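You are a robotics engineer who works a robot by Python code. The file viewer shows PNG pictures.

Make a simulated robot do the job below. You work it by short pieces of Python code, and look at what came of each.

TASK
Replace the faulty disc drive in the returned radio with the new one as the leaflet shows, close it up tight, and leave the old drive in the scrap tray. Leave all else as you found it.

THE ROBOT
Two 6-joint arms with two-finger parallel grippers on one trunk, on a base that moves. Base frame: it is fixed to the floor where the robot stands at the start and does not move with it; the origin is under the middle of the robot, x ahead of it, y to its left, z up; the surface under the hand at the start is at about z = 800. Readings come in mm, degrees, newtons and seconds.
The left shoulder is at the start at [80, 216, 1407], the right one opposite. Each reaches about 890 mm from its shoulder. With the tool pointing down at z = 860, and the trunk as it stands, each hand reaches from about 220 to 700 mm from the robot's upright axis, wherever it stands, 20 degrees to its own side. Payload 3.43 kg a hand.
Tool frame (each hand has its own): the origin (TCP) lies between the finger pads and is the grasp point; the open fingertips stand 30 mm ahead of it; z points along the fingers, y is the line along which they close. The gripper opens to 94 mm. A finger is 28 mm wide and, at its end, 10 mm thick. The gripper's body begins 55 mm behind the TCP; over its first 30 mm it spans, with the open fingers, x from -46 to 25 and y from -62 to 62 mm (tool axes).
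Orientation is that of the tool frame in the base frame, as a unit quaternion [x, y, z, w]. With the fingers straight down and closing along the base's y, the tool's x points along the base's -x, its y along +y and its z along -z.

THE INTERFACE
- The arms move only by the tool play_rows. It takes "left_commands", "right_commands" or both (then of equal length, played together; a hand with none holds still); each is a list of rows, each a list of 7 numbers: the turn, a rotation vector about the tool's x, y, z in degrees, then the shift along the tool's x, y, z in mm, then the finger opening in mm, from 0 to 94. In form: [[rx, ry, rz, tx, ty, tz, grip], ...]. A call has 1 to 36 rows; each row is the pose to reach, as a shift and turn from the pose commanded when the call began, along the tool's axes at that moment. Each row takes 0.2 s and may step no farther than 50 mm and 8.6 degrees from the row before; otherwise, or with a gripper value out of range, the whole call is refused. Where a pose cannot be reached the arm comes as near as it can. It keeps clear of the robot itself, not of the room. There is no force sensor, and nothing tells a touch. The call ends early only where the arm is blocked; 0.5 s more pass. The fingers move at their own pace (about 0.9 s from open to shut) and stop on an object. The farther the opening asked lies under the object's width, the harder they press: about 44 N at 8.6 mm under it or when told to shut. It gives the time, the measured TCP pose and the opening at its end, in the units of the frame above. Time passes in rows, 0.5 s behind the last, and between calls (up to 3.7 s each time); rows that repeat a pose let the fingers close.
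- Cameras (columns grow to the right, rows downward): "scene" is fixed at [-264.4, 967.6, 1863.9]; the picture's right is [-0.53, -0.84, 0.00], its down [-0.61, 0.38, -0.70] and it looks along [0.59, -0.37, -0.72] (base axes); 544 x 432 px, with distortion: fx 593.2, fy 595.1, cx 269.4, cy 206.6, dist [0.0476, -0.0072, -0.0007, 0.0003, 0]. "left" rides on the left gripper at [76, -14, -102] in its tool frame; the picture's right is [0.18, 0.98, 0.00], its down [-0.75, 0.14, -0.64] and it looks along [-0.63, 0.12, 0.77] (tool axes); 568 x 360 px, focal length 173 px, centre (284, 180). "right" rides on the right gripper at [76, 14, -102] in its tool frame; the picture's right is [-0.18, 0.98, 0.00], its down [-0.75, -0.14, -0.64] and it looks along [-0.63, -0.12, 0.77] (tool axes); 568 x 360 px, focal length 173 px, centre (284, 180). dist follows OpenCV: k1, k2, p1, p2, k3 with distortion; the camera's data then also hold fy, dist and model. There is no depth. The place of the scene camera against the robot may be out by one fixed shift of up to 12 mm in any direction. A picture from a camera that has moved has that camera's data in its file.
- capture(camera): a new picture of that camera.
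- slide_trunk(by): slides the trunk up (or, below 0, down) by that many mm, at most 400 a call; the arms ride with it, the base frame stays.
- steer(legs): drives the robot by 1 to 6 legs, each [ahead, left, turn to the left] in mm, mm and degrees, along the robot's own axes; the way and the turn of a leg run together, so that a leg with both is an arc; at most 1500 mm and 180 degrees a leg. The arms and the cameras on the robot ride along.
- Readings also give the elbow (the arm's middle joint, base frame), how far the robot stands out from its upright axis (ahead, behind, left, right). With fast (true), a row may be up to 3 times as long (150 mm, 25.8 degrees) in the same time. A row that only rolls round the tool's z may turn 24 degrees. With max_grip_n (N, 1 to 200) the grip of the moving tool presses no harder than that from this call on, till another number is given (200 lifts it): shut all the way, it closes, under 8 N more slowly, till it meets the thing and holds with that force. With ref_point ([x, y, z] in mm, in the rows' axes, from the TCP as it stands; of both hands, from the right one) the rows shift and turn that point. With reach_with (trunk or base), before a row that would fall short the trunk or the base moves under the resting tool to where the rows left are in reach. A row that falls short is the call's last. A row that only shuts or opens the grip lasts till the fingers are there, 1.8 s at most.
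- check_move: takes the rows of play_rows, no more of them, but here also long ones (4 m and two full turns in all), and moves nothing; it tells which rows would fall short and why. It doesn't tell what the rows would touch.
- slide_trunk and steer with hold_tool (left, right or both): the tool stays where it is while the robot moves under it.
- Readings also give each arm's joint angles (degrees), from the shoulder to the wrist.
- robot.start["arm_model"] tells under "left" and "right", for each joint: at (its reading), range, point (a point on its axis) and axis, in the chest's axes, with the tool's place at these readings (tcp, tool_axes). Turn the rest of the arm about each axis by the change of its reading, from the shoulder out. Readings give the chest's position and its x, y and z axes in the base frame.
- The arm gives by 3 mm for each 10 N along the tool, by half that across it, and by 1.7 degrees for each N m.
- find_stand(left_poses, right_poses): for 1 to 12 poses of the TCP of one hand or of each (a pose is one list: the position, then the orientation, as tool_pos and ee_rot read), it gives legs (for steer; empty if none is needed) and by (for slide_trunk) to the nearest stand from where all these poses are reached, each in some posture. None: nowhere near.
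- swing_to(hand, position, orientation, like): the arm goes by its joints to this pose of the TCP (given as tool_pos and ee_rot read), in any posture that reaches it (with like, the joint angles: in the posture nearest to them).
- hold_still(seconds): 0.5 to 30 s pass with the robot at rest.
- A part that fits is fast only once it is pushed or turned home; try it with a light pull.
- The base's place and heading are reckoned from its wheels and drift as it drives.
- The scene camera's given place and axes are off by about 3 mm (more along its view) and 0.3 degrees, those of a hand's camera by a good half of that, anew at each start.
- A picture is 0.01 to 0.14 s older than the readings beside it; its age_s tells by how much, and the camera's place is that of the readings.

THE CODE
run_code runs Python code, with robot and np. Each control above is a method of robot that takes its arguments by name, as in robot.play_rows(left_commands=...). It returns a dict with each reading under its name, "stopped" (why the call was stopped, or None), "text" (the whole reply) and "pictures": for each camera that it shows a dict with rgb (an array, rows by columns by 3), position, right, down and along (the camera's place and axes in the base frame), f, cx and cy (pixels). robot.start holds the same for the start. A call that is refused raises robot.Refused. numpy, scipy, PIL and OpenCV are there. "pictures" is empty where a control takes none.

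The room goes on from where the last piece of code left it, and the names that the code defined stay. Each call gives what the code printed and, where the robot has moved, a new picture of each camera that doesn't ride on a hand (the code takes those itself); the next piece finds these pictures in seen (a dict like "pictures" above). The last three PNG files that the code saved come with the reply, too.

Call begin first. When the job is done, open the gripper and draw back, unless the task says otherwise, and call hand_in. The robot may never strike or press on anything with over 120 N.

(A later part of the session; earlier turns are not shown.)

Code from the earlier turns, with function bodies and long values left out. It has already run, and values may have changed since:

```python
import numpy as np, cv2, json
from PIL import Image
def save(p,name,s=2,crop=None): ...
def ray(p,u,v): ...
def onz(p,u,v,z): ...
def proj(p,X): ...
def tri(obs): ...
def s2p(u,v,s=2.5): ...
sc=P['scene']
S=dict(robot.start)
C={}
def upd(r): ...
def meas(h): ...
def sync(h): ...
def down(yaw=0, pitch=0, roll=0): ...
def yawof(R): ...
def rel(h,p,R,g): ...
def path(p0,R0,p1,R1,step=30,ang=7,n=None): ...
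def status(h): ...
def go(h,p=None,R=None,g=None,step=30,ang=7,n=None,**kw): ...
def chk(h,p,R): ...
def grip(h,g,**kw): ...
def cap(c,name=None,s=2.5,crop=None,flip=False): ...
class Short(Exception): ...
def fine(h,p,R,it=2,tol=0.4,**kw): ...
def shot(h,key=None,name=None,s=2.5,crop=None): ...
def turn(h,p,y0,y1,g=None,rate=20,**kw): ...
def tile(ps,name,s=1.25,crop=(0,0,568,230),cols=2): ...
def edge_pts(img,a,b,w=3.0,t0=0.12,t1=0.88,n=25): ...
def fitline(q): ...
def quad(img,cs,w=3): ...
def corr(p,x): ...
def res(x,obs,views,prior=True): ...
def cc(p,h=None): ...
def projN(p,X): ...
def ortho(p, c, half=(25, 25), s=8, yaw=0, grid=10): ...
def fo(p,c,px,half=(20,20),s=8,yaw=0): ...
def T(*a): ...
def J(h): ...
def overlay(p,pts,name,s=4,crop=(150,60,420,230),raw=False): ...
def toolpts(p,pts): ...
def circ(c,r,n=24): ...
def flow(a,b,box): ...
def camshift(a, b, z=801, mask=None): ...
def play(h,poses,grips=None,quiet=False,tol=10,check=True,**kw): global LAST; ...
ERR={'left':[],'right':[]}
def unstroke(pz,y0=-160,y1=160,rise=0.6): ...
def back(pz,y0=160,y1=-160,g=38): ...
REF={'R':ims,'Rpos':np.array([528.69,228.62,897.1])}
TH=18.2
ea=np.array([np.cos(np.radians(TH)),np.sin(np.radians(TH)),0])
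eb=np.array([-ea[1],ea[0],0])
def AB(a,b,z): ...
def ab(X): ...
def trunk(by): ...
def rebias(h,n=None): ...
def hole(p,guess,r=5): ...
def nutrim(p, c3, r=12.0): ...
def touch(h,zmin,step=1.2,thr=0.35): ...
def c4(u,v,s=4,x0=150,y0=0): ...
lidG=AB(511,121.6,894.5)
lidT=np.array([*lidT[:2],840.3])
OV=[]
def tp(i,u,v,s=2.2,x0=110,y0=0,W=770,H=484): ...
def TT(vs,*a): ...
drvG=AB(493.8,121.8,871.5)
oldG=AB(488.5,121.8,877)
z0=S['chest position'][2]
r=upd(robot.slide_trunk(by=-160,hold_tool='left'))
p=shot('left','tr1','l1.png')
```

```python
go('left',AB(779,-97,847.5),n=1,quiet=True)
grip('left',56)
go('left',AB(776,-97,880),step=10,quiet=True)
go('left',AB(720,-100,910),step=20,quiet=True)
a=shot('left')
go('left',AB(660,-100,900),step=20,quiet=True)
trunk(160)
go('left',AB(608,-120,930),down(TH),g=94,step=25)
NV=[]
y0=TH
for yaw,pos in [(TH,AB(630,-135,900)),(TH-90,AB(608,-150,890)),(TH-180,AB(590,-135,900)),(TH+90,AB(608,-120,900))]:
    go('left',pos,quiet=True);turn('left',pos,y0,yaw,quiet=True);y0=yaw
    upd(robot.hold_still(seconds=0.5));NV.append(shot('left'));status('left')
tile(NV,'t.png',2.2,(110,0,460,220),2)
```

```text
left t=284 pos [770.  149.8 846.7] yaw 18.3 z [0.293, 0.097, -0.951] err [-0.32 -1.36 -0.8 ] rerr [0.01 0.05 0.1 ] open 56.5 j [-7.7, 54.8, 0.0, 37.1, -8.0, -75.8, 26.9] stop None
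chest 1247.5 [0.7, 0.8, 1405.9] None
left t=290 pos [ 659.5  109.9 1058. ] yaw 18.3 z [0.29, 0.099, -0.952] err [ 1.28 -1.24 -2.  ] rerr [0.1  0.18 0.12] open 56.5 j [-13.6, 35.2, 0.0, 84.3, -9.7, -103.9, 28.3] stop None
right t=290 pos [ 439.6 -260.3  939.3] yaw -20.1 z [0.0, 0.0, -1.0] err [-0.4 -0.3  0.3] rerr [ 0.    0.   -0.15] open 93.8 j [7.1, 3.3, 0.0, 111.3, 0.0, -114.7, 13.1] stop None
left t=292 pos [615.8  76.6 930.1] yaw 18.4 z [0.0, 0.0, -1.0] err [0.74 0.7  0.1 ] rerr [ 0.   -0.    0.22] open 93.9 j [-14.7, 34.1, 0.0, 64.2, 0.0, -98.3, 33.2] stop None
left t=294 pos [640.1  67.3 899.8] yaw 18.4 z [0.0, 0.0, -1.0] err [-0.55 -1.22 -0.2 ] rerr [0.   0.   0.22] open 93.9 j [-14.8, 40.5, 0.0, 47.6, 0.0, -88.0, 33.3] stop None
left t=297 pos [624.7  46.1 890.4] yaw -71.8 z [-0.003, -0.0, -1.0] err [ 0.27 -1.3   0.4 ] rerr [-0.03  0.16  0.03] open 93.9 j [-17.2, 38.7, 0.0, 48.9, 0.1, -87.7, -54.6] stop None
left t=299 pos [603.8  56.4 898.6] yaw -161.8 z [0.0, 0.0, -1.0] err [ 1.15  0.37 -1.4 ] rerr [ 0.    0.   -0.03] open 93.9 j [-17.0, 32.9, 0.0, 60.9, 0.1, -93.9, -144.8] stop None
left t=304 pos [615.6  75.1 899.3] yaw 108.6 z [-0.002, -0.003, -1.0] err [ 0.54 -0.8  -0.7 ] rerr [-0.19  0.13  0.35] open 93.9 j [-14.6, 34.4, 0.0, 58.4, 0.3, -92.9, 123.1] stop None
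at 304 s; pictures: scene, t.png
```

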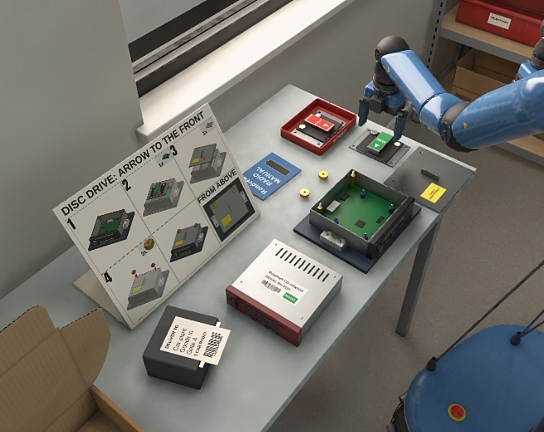

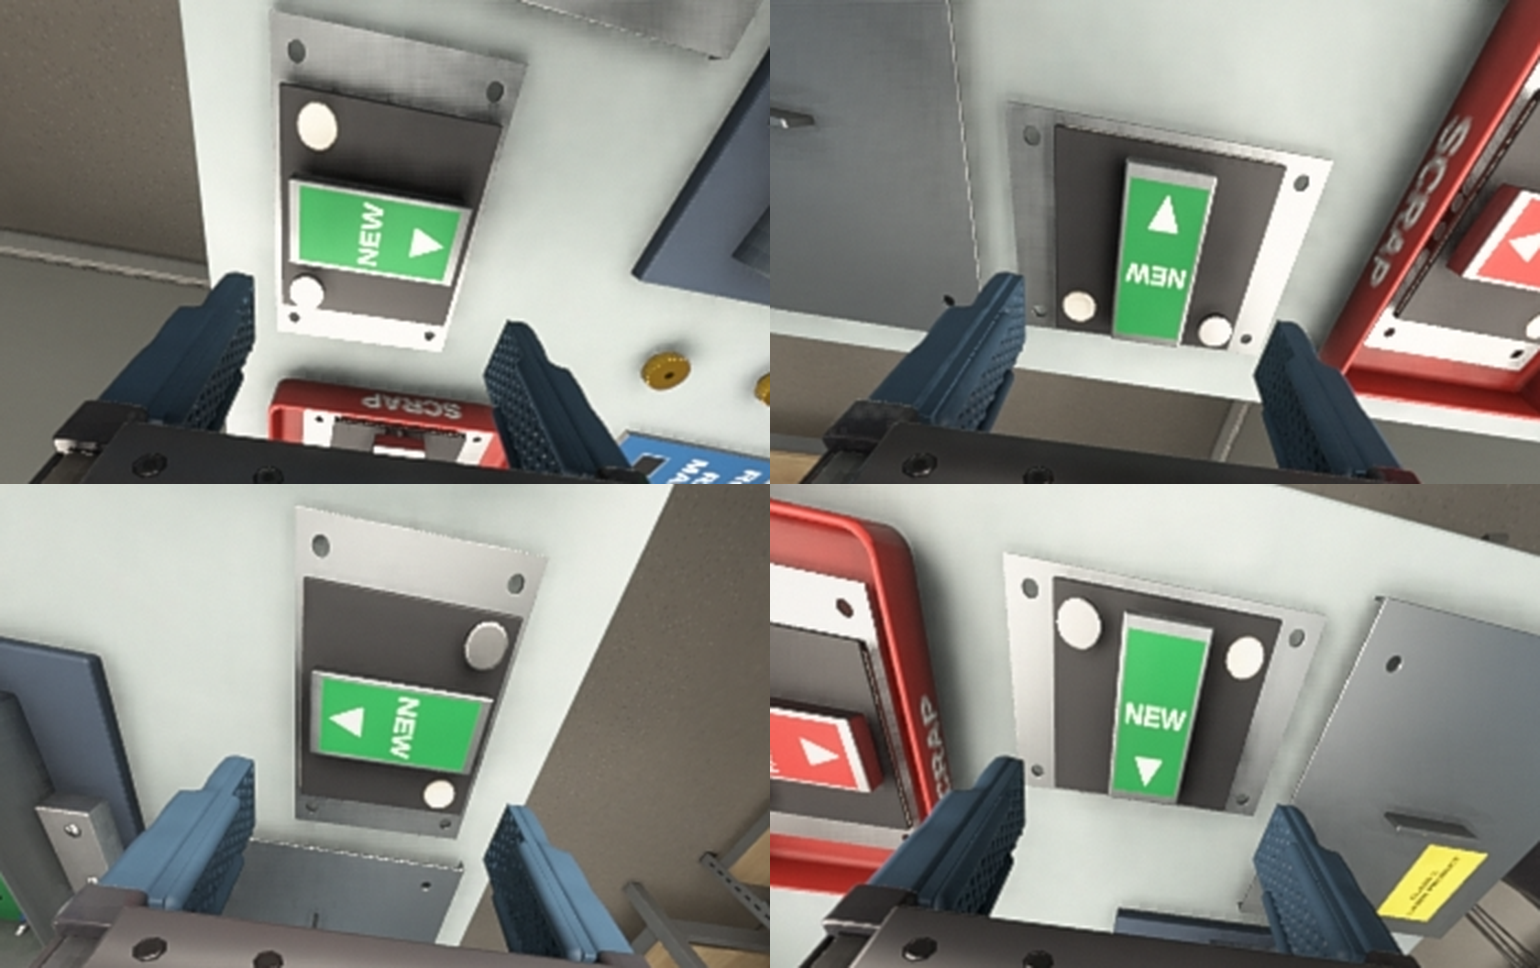

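```python
feat={'FR':[(0,495,91),(1,1032,134),(2,312,806),(3,1243,799)],
'FL':[(0,429,336),(1,1301,182),(2,320,545),(3,1037,771)],
'BR':[(0,296,49),(1,1040,311),(2,445,823),(3,1297,637)],
'BL':[(0,294,317),(1,1246,339),(2,516,583),(3,1030,587)]}
H={}
for k,v in feat.items(): H[k],e=TT(NV,*v);print(k,H[k],e)
cN=np.mean(list(H.values()),0);d=(H['FL']-H['FR'])+(H['BL']-H['BR']);d2=(H['FL']-H['BL'])+(H['FR']-H['BR'])
print(cN,np.degrees(np.arctan2(d[1],d[0])),np.degrees(np.arctan2(-d2[0],d2[1])))
print('lab',TT(NV,(0,459,212),(1,1129,178),(2,321,752),(3,1174,797)),TT(NV,(0,298,262),(1,1178,341),(2,483,707),(3,1126,622)))
```

```text
FR [ 550.18 -101.9   800.79] [0.6 0.4 0.9 0.5]
FL [667.38 -98.23 801.2 ] [0.9 1.3 0.4 0.8]
BR [ 552.57 -183.15  799.99] [0.6 0.4 1.1 0.8]
BL [ 670.04 -179.44  800.8 ] [0.6 0.7 0.5 0.6]
[ 610.04 -140.68  800.69] 1.8009705869893256 1.781554327541368
lab (array([ 592.75, -106.58,  821.54]), array([0.3, 1. , 0.8, 1.3])) (array([ 627.54, -175.99,  822.03]), array([1.2, 1.1, 1.9, 2.1]))
at 304 s; pictures: none, as the robot has not moved
```

```python
print(np.mean(ERR['left'],0))
yN=TH-90+1.8-0.2
go('left',AB(610.0,-140.7,885),g=56,quiet=True)
turn('left',C['left'][0],TH+90,yN,quiet=True)
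newG=AB(610.0,-140.7,844.8)
go('left',newG+[0,0,8],step=10)
go('left',newG,step=3)
a=shot('left','n0')
tile([REF['drv'][0],a],'t.png',2.2,(130,30,450,220),2)
for p in (REF['drv'][0],a): print(p['tool'][0])
```

```text
[ 0.79 -0.65 -0.28 -0.04  0.07  0.18]
left t=309 pos [623.5  56.5 852.4] yaw -70.0 z [-0.004, -0.002, -1.0] err [ 0.07 -0.36 -0.4 ] rerr [-0.12  0.23  0.15] open 56.0 j [-16.2, 40.1, 0.0, 39.4, 0.1, -79.6, -53.9] stop None
left t=310 pos [623.4  56.1 844.6] yaw -70.0 z [-0.004, -0.002, -1.0] err [-0.03 -0.76 -0.2 ] rerr [-0.12  0.23  0.15] open 56.0 j [-16.3, 40.9, 0.0, 36.5, 0.1, -77.5, -53.8] stop None
[430.  271.7 874.3]
[623.4  56.1 844.6]
at 310 s; pictures: scene, t.png
```

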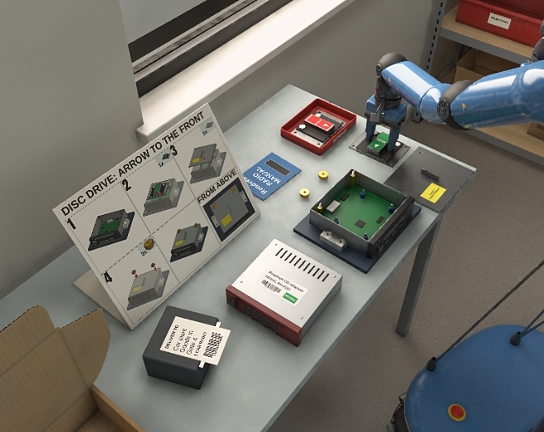

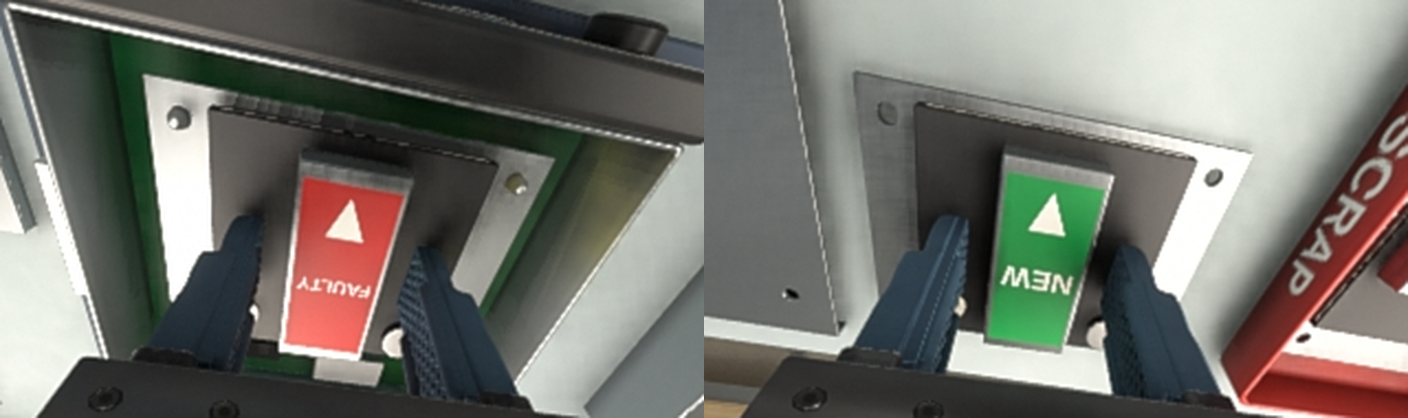

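```python
print(touch('left',836,1.2))
a=shot('left','n1')
tile([REF['drv'][0],a],'t.png',2.2,(130,30,450,220),2)
```

```text
cmd 843.6 [625.   55.8 842.4] 35.7
cmd 842.4 [623.9  56.2 842.1] 35.2
cmd 841.2 [625.   56.3 841.1] 34.3
cmd 840.0 [624.6  56.7 840.6] 34.4
cmd 838.8 [624.2  55.5 840.1] 34.4
cmd 837.6 [624.2  55.4 840.1] 33.8
True
at 313 s; pictures: scene, t.png
```

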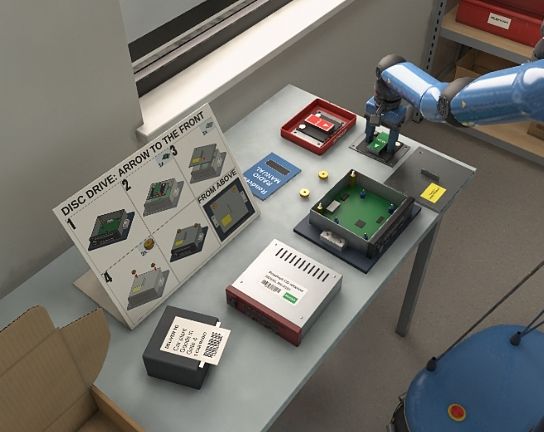

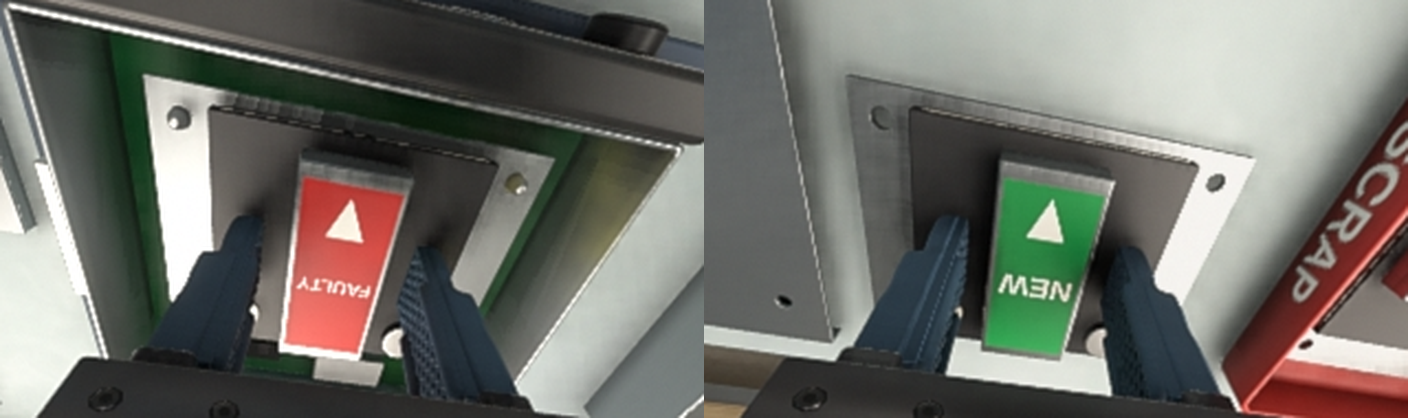

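```python
newG=AB(610.0,-140.7,841.3)
go('left',newG+[0,0,1],n=1,quiet=True);go('left',newG,n=1)
grip('left',0,max_grip_n=70)
a=shot('left','n2')
go('left',newG+[0,0,15],step=4)
b=shot('left');print(flow(a,b,(270,112,310,170)))
go('left',[*newG[:2],935],step=15,quiet=True)
go('left',AB(560,-20,935),down(-30),step=20,quiet=True)
go('left',AB(493.8,121.8,932),down(TH-0.1),step=20)
c=shot('left','n3');print(flow(a,c,(270,112,310,170)))
save(c,'l1.png',3.5,(90,0,480,230))
```

```text
left t=314 pos [624.9  57.2 840.3] yaw -70.0 z [-0.003, -0.0, -1.0] err [ 1.47  0.34 -1.  ] rerr [-0.03  0.16  0.15] open 56.0 j [-16.3, 41.5, 0.0, 34.7, 0.1, -76.4, -53.9] stop None
left t=315 pos [623.2  54.7 840.5] yaw -70.0 z [-0.003, -0.0, -1.0] err [-0.23 -2.16 -0.8 ] rerr [-0.03  0.16  0.15] open 35.4 j [-16.3, 41.6, 0.0, 34.5, 0.1, -76.2, -53.8] stop None
left t=316 pos [625.9  56.  855.2] yaw -70.0 z [-0.003, -0.0, -1.0] err [ 2.47 -0.86 -1.1 ] rerr [-0.03  0.16  0.15] open 35.4 j [-16.3, 39.9, 0.0, 40.4, 0.1, -80.5, -53.9] stop None
[ 0.01 -0.02  1.  ]
left t=322 pos [431.5 269.3 932.2] yaw 17.9 z [-0.001, -0.004, -1.0] err [ 0.45 -0.64  0.2 ] rerr [-0.24  0.08 -0.15] open 35.4 j [8.8, 2.2, 0.0, 111.4, 0.3, -113.8, 9.3] stop None
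[0.5  0.09 0.57]
at 322 s; pictures: scene, l1.png
```

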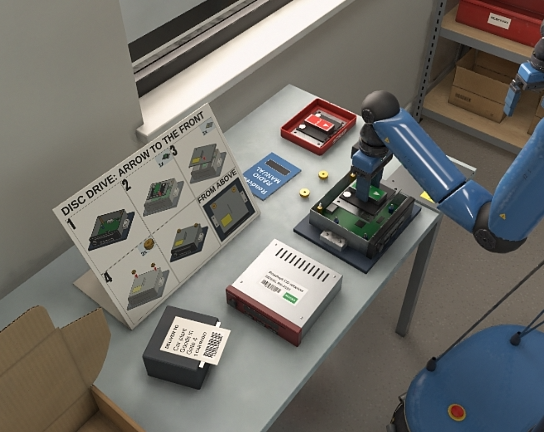

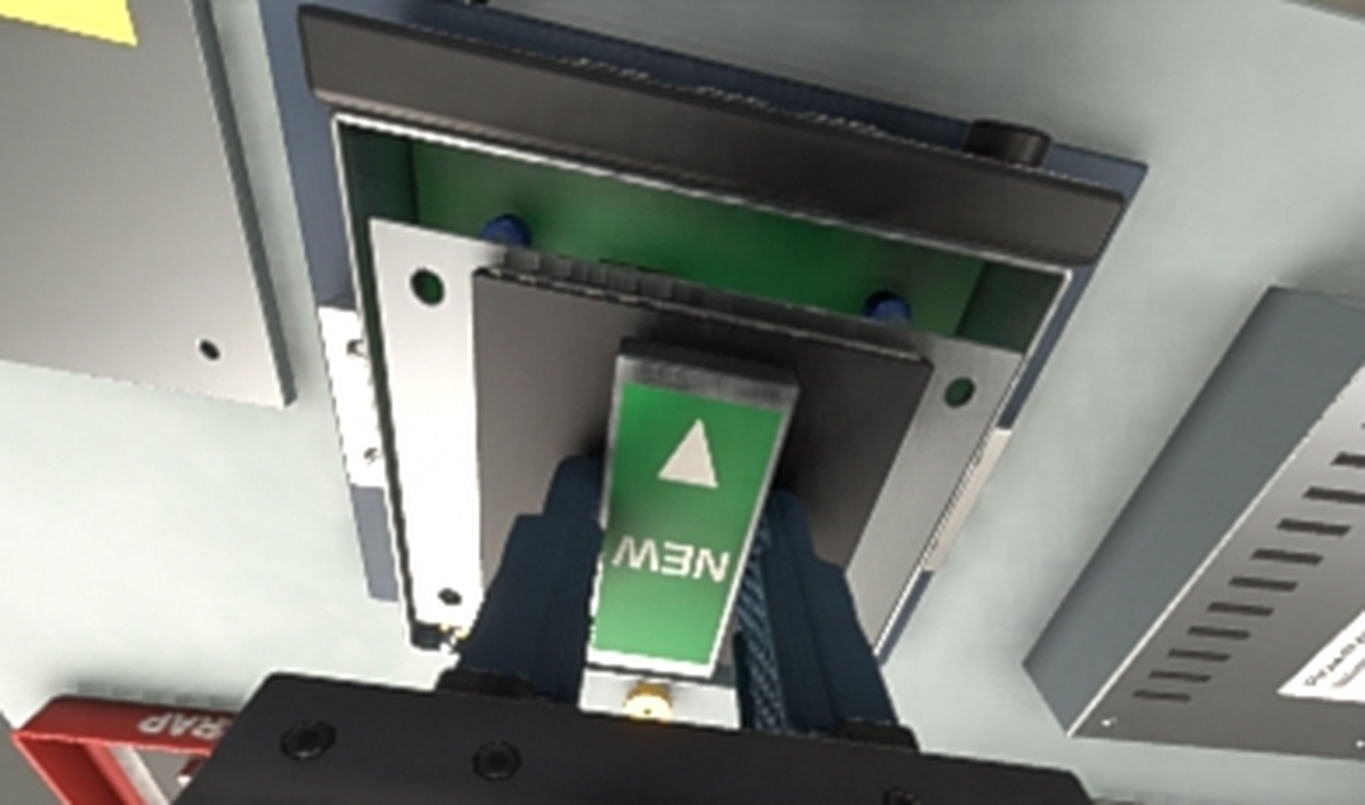

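```python
go('left',drvG+[0,0,25],step=8)
a=shot('left')
print(flow(REF['drv'][25],a,(130,5,200,50)),flow(REF['drv'][25],a,(380,40,450,100)))
go('left',drvG+[0,0,15],step=4)
b=shot('left')
print(flow(REF['drv'][15],b,(125,5,190,50)),flow(REF['drv'][15],b,(390,40,460,100)))
save(b,'l1.png',3.5,(90,0,480,230))
def holes(ps,name):
    t=[]
    for p in ps:
        for c in [(212,81),(364,111),(218,170)]:
            t.append(np.array(Image.fromarray(p['rgb']).crop((c[0]-15,c[1]-15,c[0]+15,c[1]+15)).resize((360,360),Image.BICUBIC)))
    tile(t,name,1,(0,0,360,360),3)
holes([b],'t.png')
```

```text
left t=323 pos [431.6 269.6 895.5] yaw 18.4 z [-0.003, -0.007, -1.0] err [ 0.55 -0.34 -1.  ] rerr [-0.38  0.17  0.32] open 35.4 j [8.8, 0.8, 0.0, 106.4, 0.2, -107.4, 9.6] stop None
[ 0.26 -2.46  0.99] [ 0.72 -1.89  1.  ]
left t=324 pos [432.4 270.3 885.9] yaw 18.4 z [-0.003, -0.007, -1.0] err [ 1.35  0.36 -0.6 ] rerr [-0.38  0.17  0.32] open 35.4 j [8.8, 0.5, 0.0, 104.8, 0.2, -105.6, 9.6] stop None
[-0.   -1.56  1.  ] [ 0.7  -1.09  1.  ]
at 324 s; pictures: scene, l1.png, t.png
```

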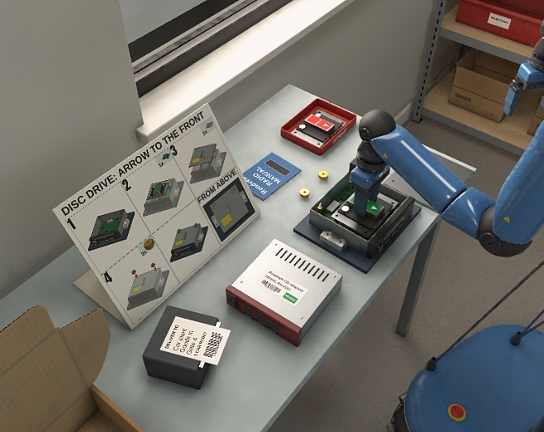

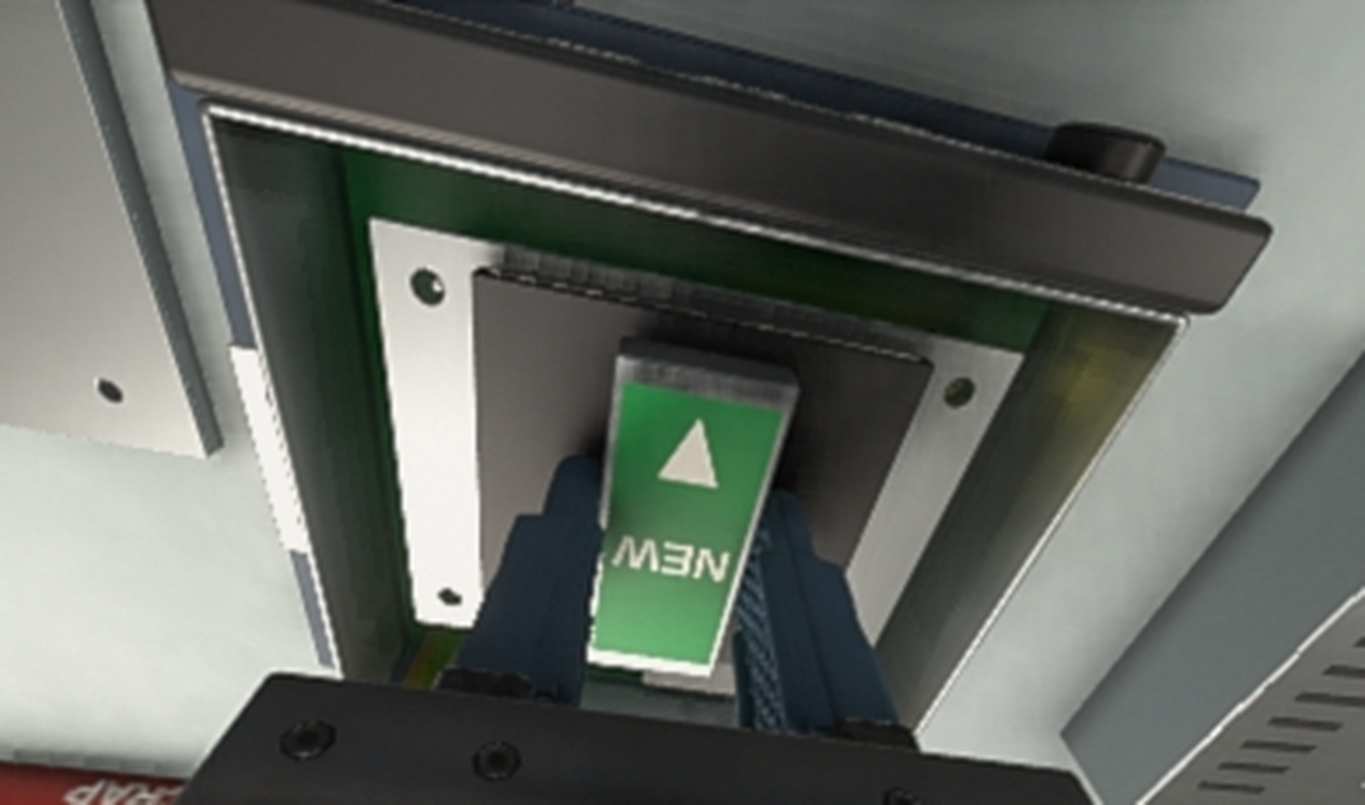

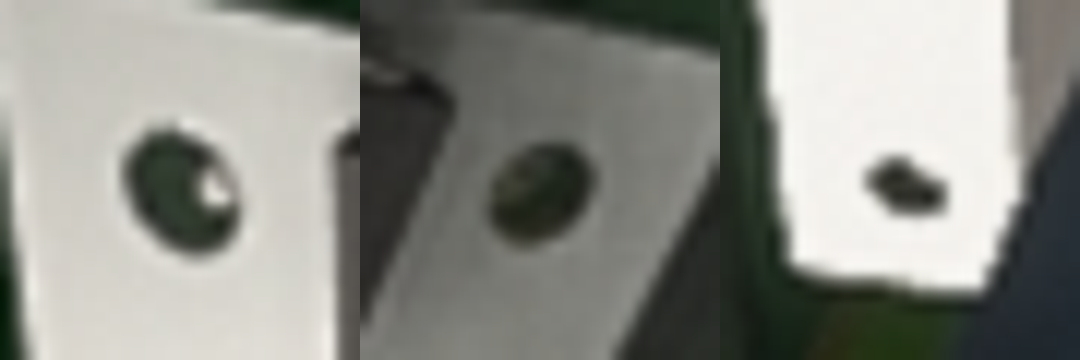

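```python
ims=[]
for z in (884,882,880,878,876,874.5,873):
    go('left',[*drvG[:2],z],step=1.5)
    ims.append(shot('left'))
    if ERR['left'][-1][2]>2.2: print('contact');break
holes([ims[1],ims[3],ims[-1]],'t.png')
print(flow(REF['drv'][0],ims[-1],(115,5,190,50)),flow(REF['drv'][0],ims[-1],(400,45,470,110)),flow(b,ims[-1],(270,112,310,170)))
tile([REF['drv'][0],ims[-1]],'l1.png',2.2,(130,30,450,220),2)
```

```text
left t=325 pos [431.1 269.8 882.9] yaw 18.4 z [-0.003, -0.007, -1.0] err [ 0.05 -0.14 -1.1 ] rerr [-0.38  0.17  0.32] open 35.4 j [8.8, 0.4, 0.0, 104.5, 0.2, -105.1, 9.7] stop None
left t=326 pos [431.4 269.3 882. ] yaw 18.5 z [-0.006, -0.003, -1.0] err [ 0.35 -0.64  0.  ] rerr [-0.17  0.32  0.43] open 35.4 j [8.8, 0.4, 0.0, 104.2, 0.1, -104.8, 9.7] stop None
left t=326 pos [430.2 269.6 878.2] yaw 18.4 z [-0.005, -0.005, -1.0] err [-0.85 -0.34 -1.8 ] rerr [-0.28  0.3   0.32] open 35.4 j [8.9, 0.4, 0.0, 103.8, 0.2, -104.5, 9.6] stop None
left t=327 pos [431.9 269.2 877.8] yaw 18.4 z [-0.005, -0.005, -1.0] err [ 0.85 -0.74 -0.2 ] rerr [-0.28  0.3   0.32] open 35.4 j [8.9, 0.4, 0.0, 103.5, 0.2, -104.1, 9.5] stop None
left t=328 pos [431.2 269.7 876.7] yaw 18.4 z [-0.004, -0.003, -1.0] err [ 0.15 -0.24  0.7 ] rerr [-0.15  0.21  0.32] open 35.4 j [8.8, 0.3, 0.0, 103.5, 0.1, -103.9, 9.7] stop None
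left t=329 pos [430.8 269.9 873.5] yaw 18.4 z [-0.003, -0.005, -1.0] err [-0.25 -0.04 -1.  ] rerr [-0.26  0.19  0.32] open 35.4 j [8.8, 0.2, 0.0, 103.2, 0.2, -103.5, 9.7] stop None
left t=329 pos [430.8 269.9 873.3] yaw 18.4 z [-0.002, -0.002, -1.0] err [-0.25 -0.04  0.3 ] rerr [-0.13  0.1   0.32] open 35.4 j [8.9, 0.1, 0.0, 103.1, 0.2, -103.3, 9.6] stop None
[ 1.79 -1.05  1.  ] [ 0.7  -0.58  1.  ] [ 0.   -0.01  1.  ]
at 329 s; pictures: scene, t.png, l1.png
```

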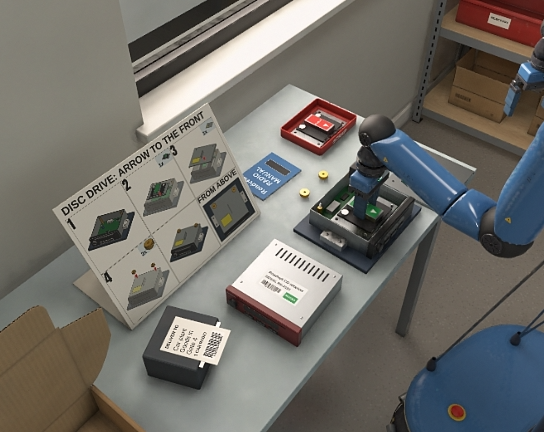

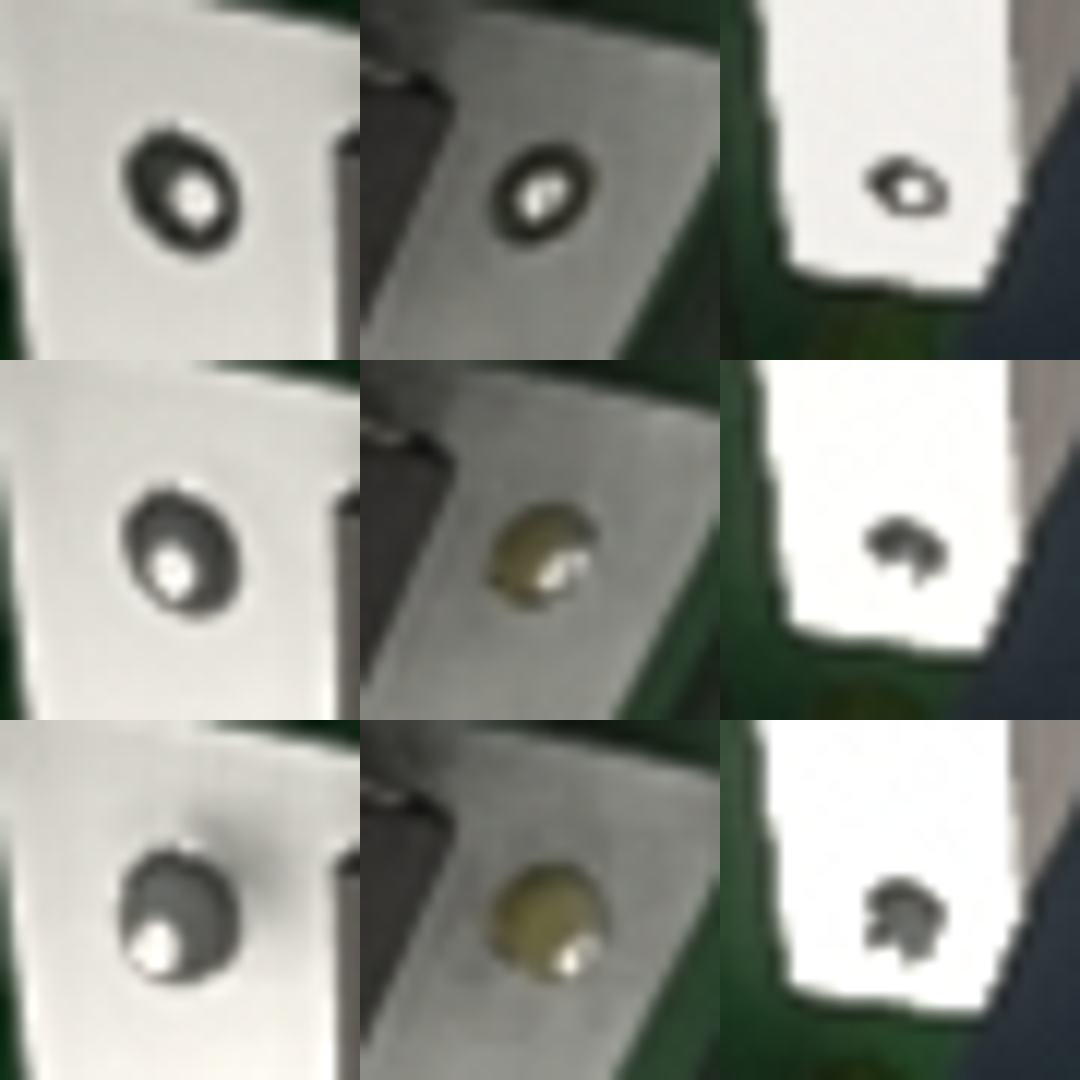

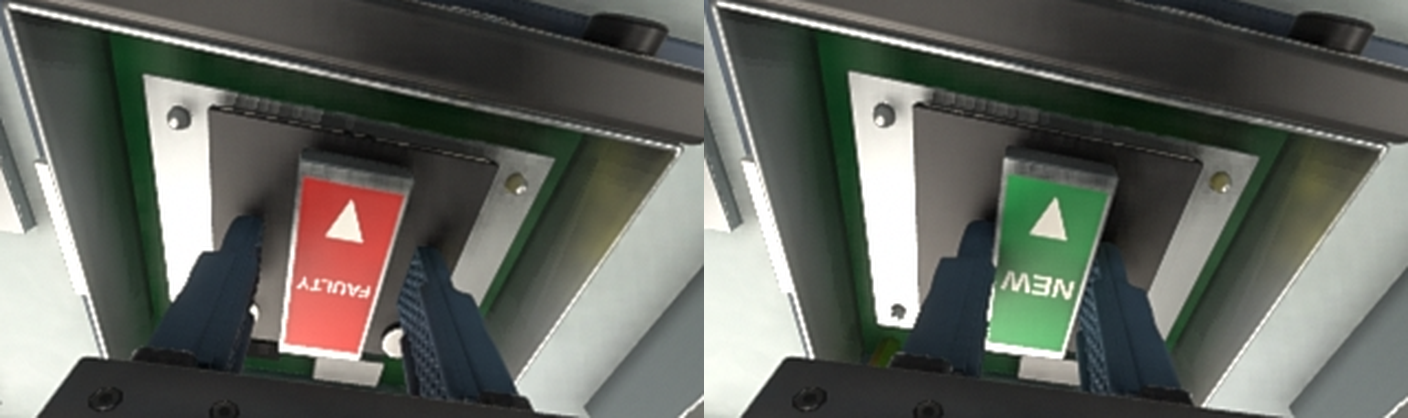

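```python
go('left',[*drvG[:2],871.5],n=1);go('left',[*drvG[:2],869.5],n=1)
go('left',[*drvG[:2],873.8],n=2,quiet=True)
grip('left',56)
go('left',drvG+[0,0,25],step=8,quiet=True)
go('left',AB(520,122,930),down(TH),g=94,quiet=True)
a=shot('left','newin1')
go('left',AB(495,100,925),quiet=True);turn('left',C['left'][0],TH,TH-90,quiet=True)
b=shot('left','newin2')
tile([OV[0],a,OV[3],b],'t.png',2.2,(110,0,460,220),2)
```

```text
left t=330 pos [430.6 269.9 873.4] yaw 18.4 z [-0.003, -0.005, -1.0] err [-0.45 -0.04  1.9 ] rerr [-0.26  0.19  0.32] open 35.4 j [8.9, 0.2, 0.0, 103.0, 0.2, -103.3, 9.6] stop None
left t=330 pos [430.8 269.9 873.3] yaw 18.4 z [0.002, -0.002, -1.0] err [-0.25 -0.04  3.8 ] rerr [-0.1  -0.13  0.32] open 35.4 j [8.8, 0.2, 0.0, 103.0, 0.2, -103.2, 9.7] stop None
left t=332 pos [430.8 268.2 873.8] yaw 18.1 z [0.0, -0.002, -1.0] err [-0.25 -1.74  0.  ] rerr [-0.11 -0.02 -0.04] open 56.2 j [8.7, 0.1, 0.0, 103.2, 0.1, -103.2, 9.4] stop None
at 336 s; pictures: scene, t.png
```

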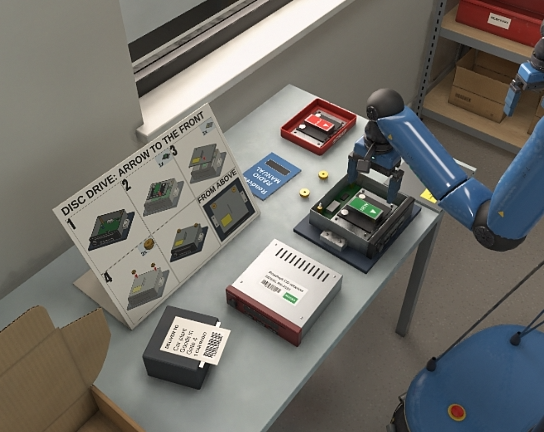

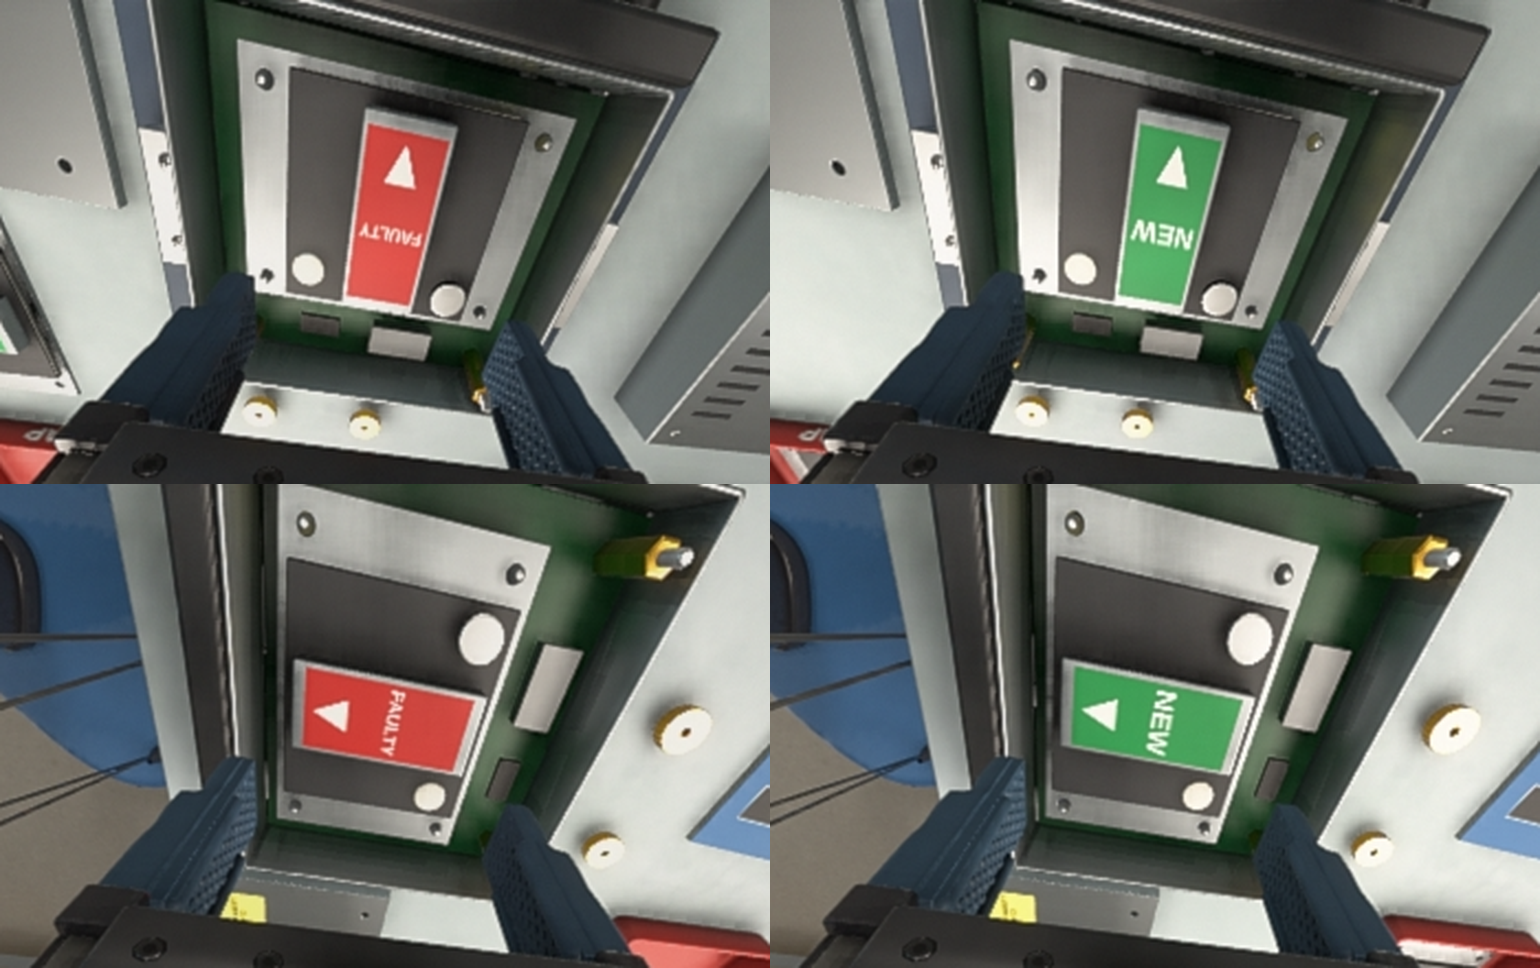

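```python
turn('left',C['left'][0],TH-90,TH,g=24,quiet=True)
go('left',[*lidT[:2],925],quiet=True)
go('left',lidT+[0,0,12],step=15,quiet=True)
go('left',lidT,step=4)
def lab(p):
    im=p['rgb'].astype(float); y=(im[...,0]+im[...,1])/2-im[...,2]
    return quad(y,[(319.5,79.5),(400,96.5),(373,146),(305,134)],4)
a=shot('left')
l0=lab(REF['lid'][0]);print(l0)
print('lifted',(lab(REF['lid'][30])-l0).tolist())
print('now',np.round(lab(a)-l0,2).tolist())
```

```text
left t=342 pos [459.   32.4 839.9] yaw 18.2 z [-0.002, -0.0, -1.0] err [ 0.33 -0.5  -0.4 ] rerr [-0.02  0.11 -0.01] open 24.2 j [-25.8, 10.5, 0.0, 84.4, 0.1, -95.0, 44.1] stop None
[[318.65  79.06]
 [399.58  96.8 ]
 [371.48 146.11]
 [303.5  133.92]]
lifted [[0.15949955171447527, 0.10035333030887728], [0.1399987956162363, 0.29590742011079385], [0.02426902920694829, 0.21942675976009696], [0.07975143997964551, 0.08719158761761037]]
now [[0.66, 0.46], [0.47, 0.06], [0.37, 0.23], [0.55, 0.03]]
at 342 s; pictures: scene
```

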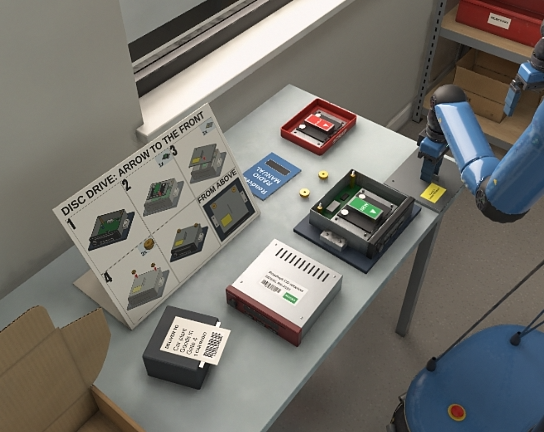

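```python
grip('left',0,max_grip_n=60)
go('left',lidT+[0,0,15],step=4,quiet=True)
print('held',np.round(lab(shot('left'))-l0,2).tolist())
go('left',[*lidT[:2],936],step=15,quiet=True)
go('left',lidG+[0,0,42],step=20)
def cmp(ref,p): 
    print('knob',flow(ref,p,(385,3,435,30)),'front R',flow(ref,p,(410,25,455,55)),'radio2',flow(ref,p,(430,150,490,210)),'label',np.round(lab(p)-lab(ref),2).mean(0))
for dz in (30,20,15):
    go('left',lidG+[0,0,dz],step=5)
    p=shot('left');cmp(REF['lid'][dz],p)
tile([REF['lid'][15],p],'t.png',2.5,(0,0,568,230),1)
```

```text
left t=342 pos [459.3  32.1 840. ] yaw 18.4 z [-0.004, -0.001, -1.0] err [ 0.63 -0.8  -0.3 ] rerr [-0.04  0.23  0.22] open 2.4 j [-25.8, 10.5, 0.0, 84.3, 0.1, -95.0, 44.1] stop None
held [[0.21, -0.01], [0.18, -0.13], [-0.01, 0.07], [0.35, -0.19]]
left t=348 pos [447.5 275.5 935.8] yaw 18.2 z [-0.002, -0.002, -1.0] err [ 0.04  0.38 -0.7 ] rerr [-0.13  0.1  -0.01] open 2.4 j [9.1, 4.8, 0.0, 109.0, 0.0, -114.0, 9.1] stop None
left t=349 pos [448.9 274.3 924. ] yaw 18.2 z [-0.004, -0.001, -1.0] err [ 1.44 -0.82 -0.5 ] rerr [-0.04  0.23 -0.01] open 2.4 j [9.1, 4.5, 0.0, 107.1, 0.0, -111.9, 9.2] stop None
knob [ 0.52 -0.63  0.99] front R [ 0.76 -0.57  1.  ] radio2 [ 1.23 -0.21  1.  ] label [-0.04 -0.19]
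left t=350 pos [448.5 273.4 913.9] yaw 18.2 z [-0.002, -0.0, -1.0] err [ 1.04 -1.72 -0.6 ] rerr [-0.02  0.11 -0.01] open 2.4 j [9.1, 4.0, 0.0, 105.9, 0.0, -110.1, 9.2] stop None
knob [ 1.27 -2.17  0.99] front R [ 1.22 -1.72  0.99] radio2 [ 1.54 -0.6   0.99] label [-0.03 -0.19]
left t=350 pos [449.9 274.  909.3] yaw 18.2 z [-0.002, -0.0, -1.0] err [ 2.44 -1.12 -0.2 ] rerr [-0.02  0.11 -0.01] open 2.4 j [9.1, 3.9, 0.0, 105.0, 0.0, -109.2, 9.2] stop None
knob [ 1.34 -1.87  0.99] front R [ 1.41 -1.74  1.  ] radio2 [ 1.48 -0.45  0.99] label [-0.01 -0.17]
at 350 s; pictures: scene, t.png
```

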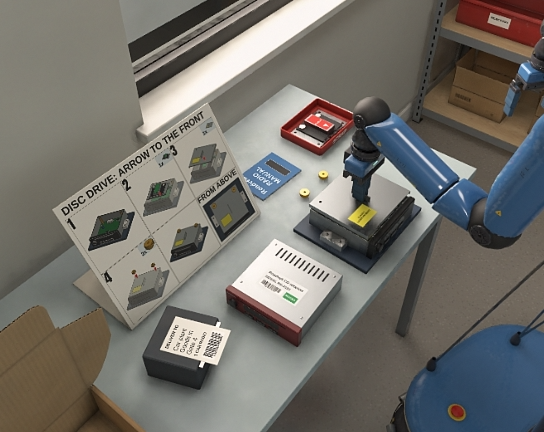

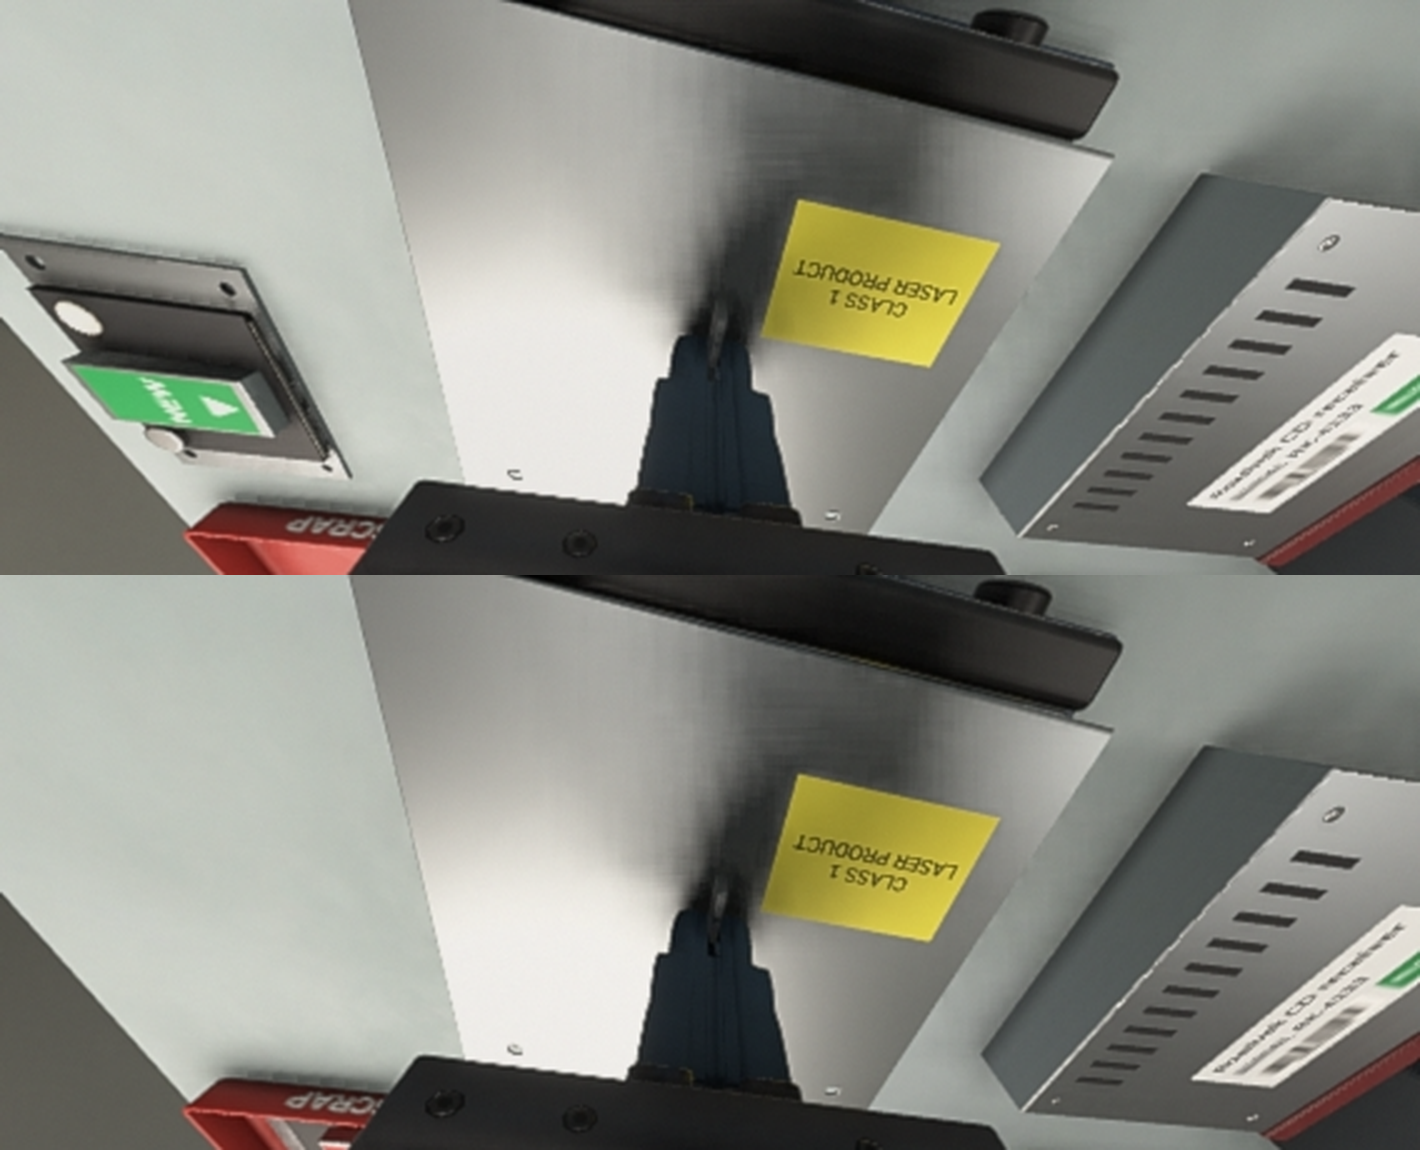

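```python
lid2=lidG-0.8*ea+0.9*eb
ims=[]
for dz in (15,11,7,3,0):
    go('left',lid2+[0,0,dz],step=1.5,n=None if dz<15 else 2)
    p=shot('left');cmp(REF['lid'][dz],p);ims.append(p)
    if ERR['left'][-1][2]>2.0: print('contact');break
tile([REF['lid'][dz],p],'t.png',3,(90,0,480,230),1)
```

```text
left t=351 pos [447.8 274.6 909.4] yaw 18.2 z [-0.002, -0.002, -1.0] err [ 1.39 -1.12 -0.1 ] rerr [-0.13  0.1  -0.01] open 2.4 j [9.2, 3.7, 0.0, 105.4, 0.0, -109.3, 9.0] stop None
knob [-1.36  0.36  1.  ] front R [-1.39 -0.11  1.  ] radio2 [-0.29  0.02  0.99] label [-0.02 -0.17]
left t=352 pos [448.6 275.4 905.7] yaw 18.4 z [-0.002, -0.0, -1.0] err [ 2.19 -0.32  0.2 ] rerr [-0.02  0.11  0.22] open 2.4 j [9.1, 3.5, 0.0, 105.0, 0.0, -108.5, 9.4] stop None
knob [-1.2   1.47  0.99] front R [-1.29  0.44  0.98] radio2 [-0.79  0.15  0.99] label [-0.06 -0.23]
left t=352 pos [447.3 275.5 903.2] yaw 18.5 z [-0.009, -0.008, -1.0] err [ 0.89 -0.22  1.7 ] rerr [-0.43  0.51  0.33] open 2.4 j [9.4, 3.7, 0.0, 104.3, 0.4, -108.5, 9.1] stop None
knob [-3.43  2.74  0.98] front R [-3.55  0.39  0.94] radio2 [-0.79  0.11  0.98] label [-0.24 -0.36]
left t=353 pos [447.3 275.5 903.2] yaw 18.5 z [-0.007, -0.007, -1.0] err [ 0.89 -0.22  5.7 ] rerr [-0.41  0.4   0.33] open 2.4 j [9.4, 3.8, 0.0, 104.1, 0.4, -108.3, 9.1] stop None
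knob [-7.38  3.54  0.94] front R [-7.78 -0.71  0.87] radio2 [-4.16 -2.71  0.95] label [-0.25 -0.35]
contact
at 353 s; pictures: scene, t.png
```

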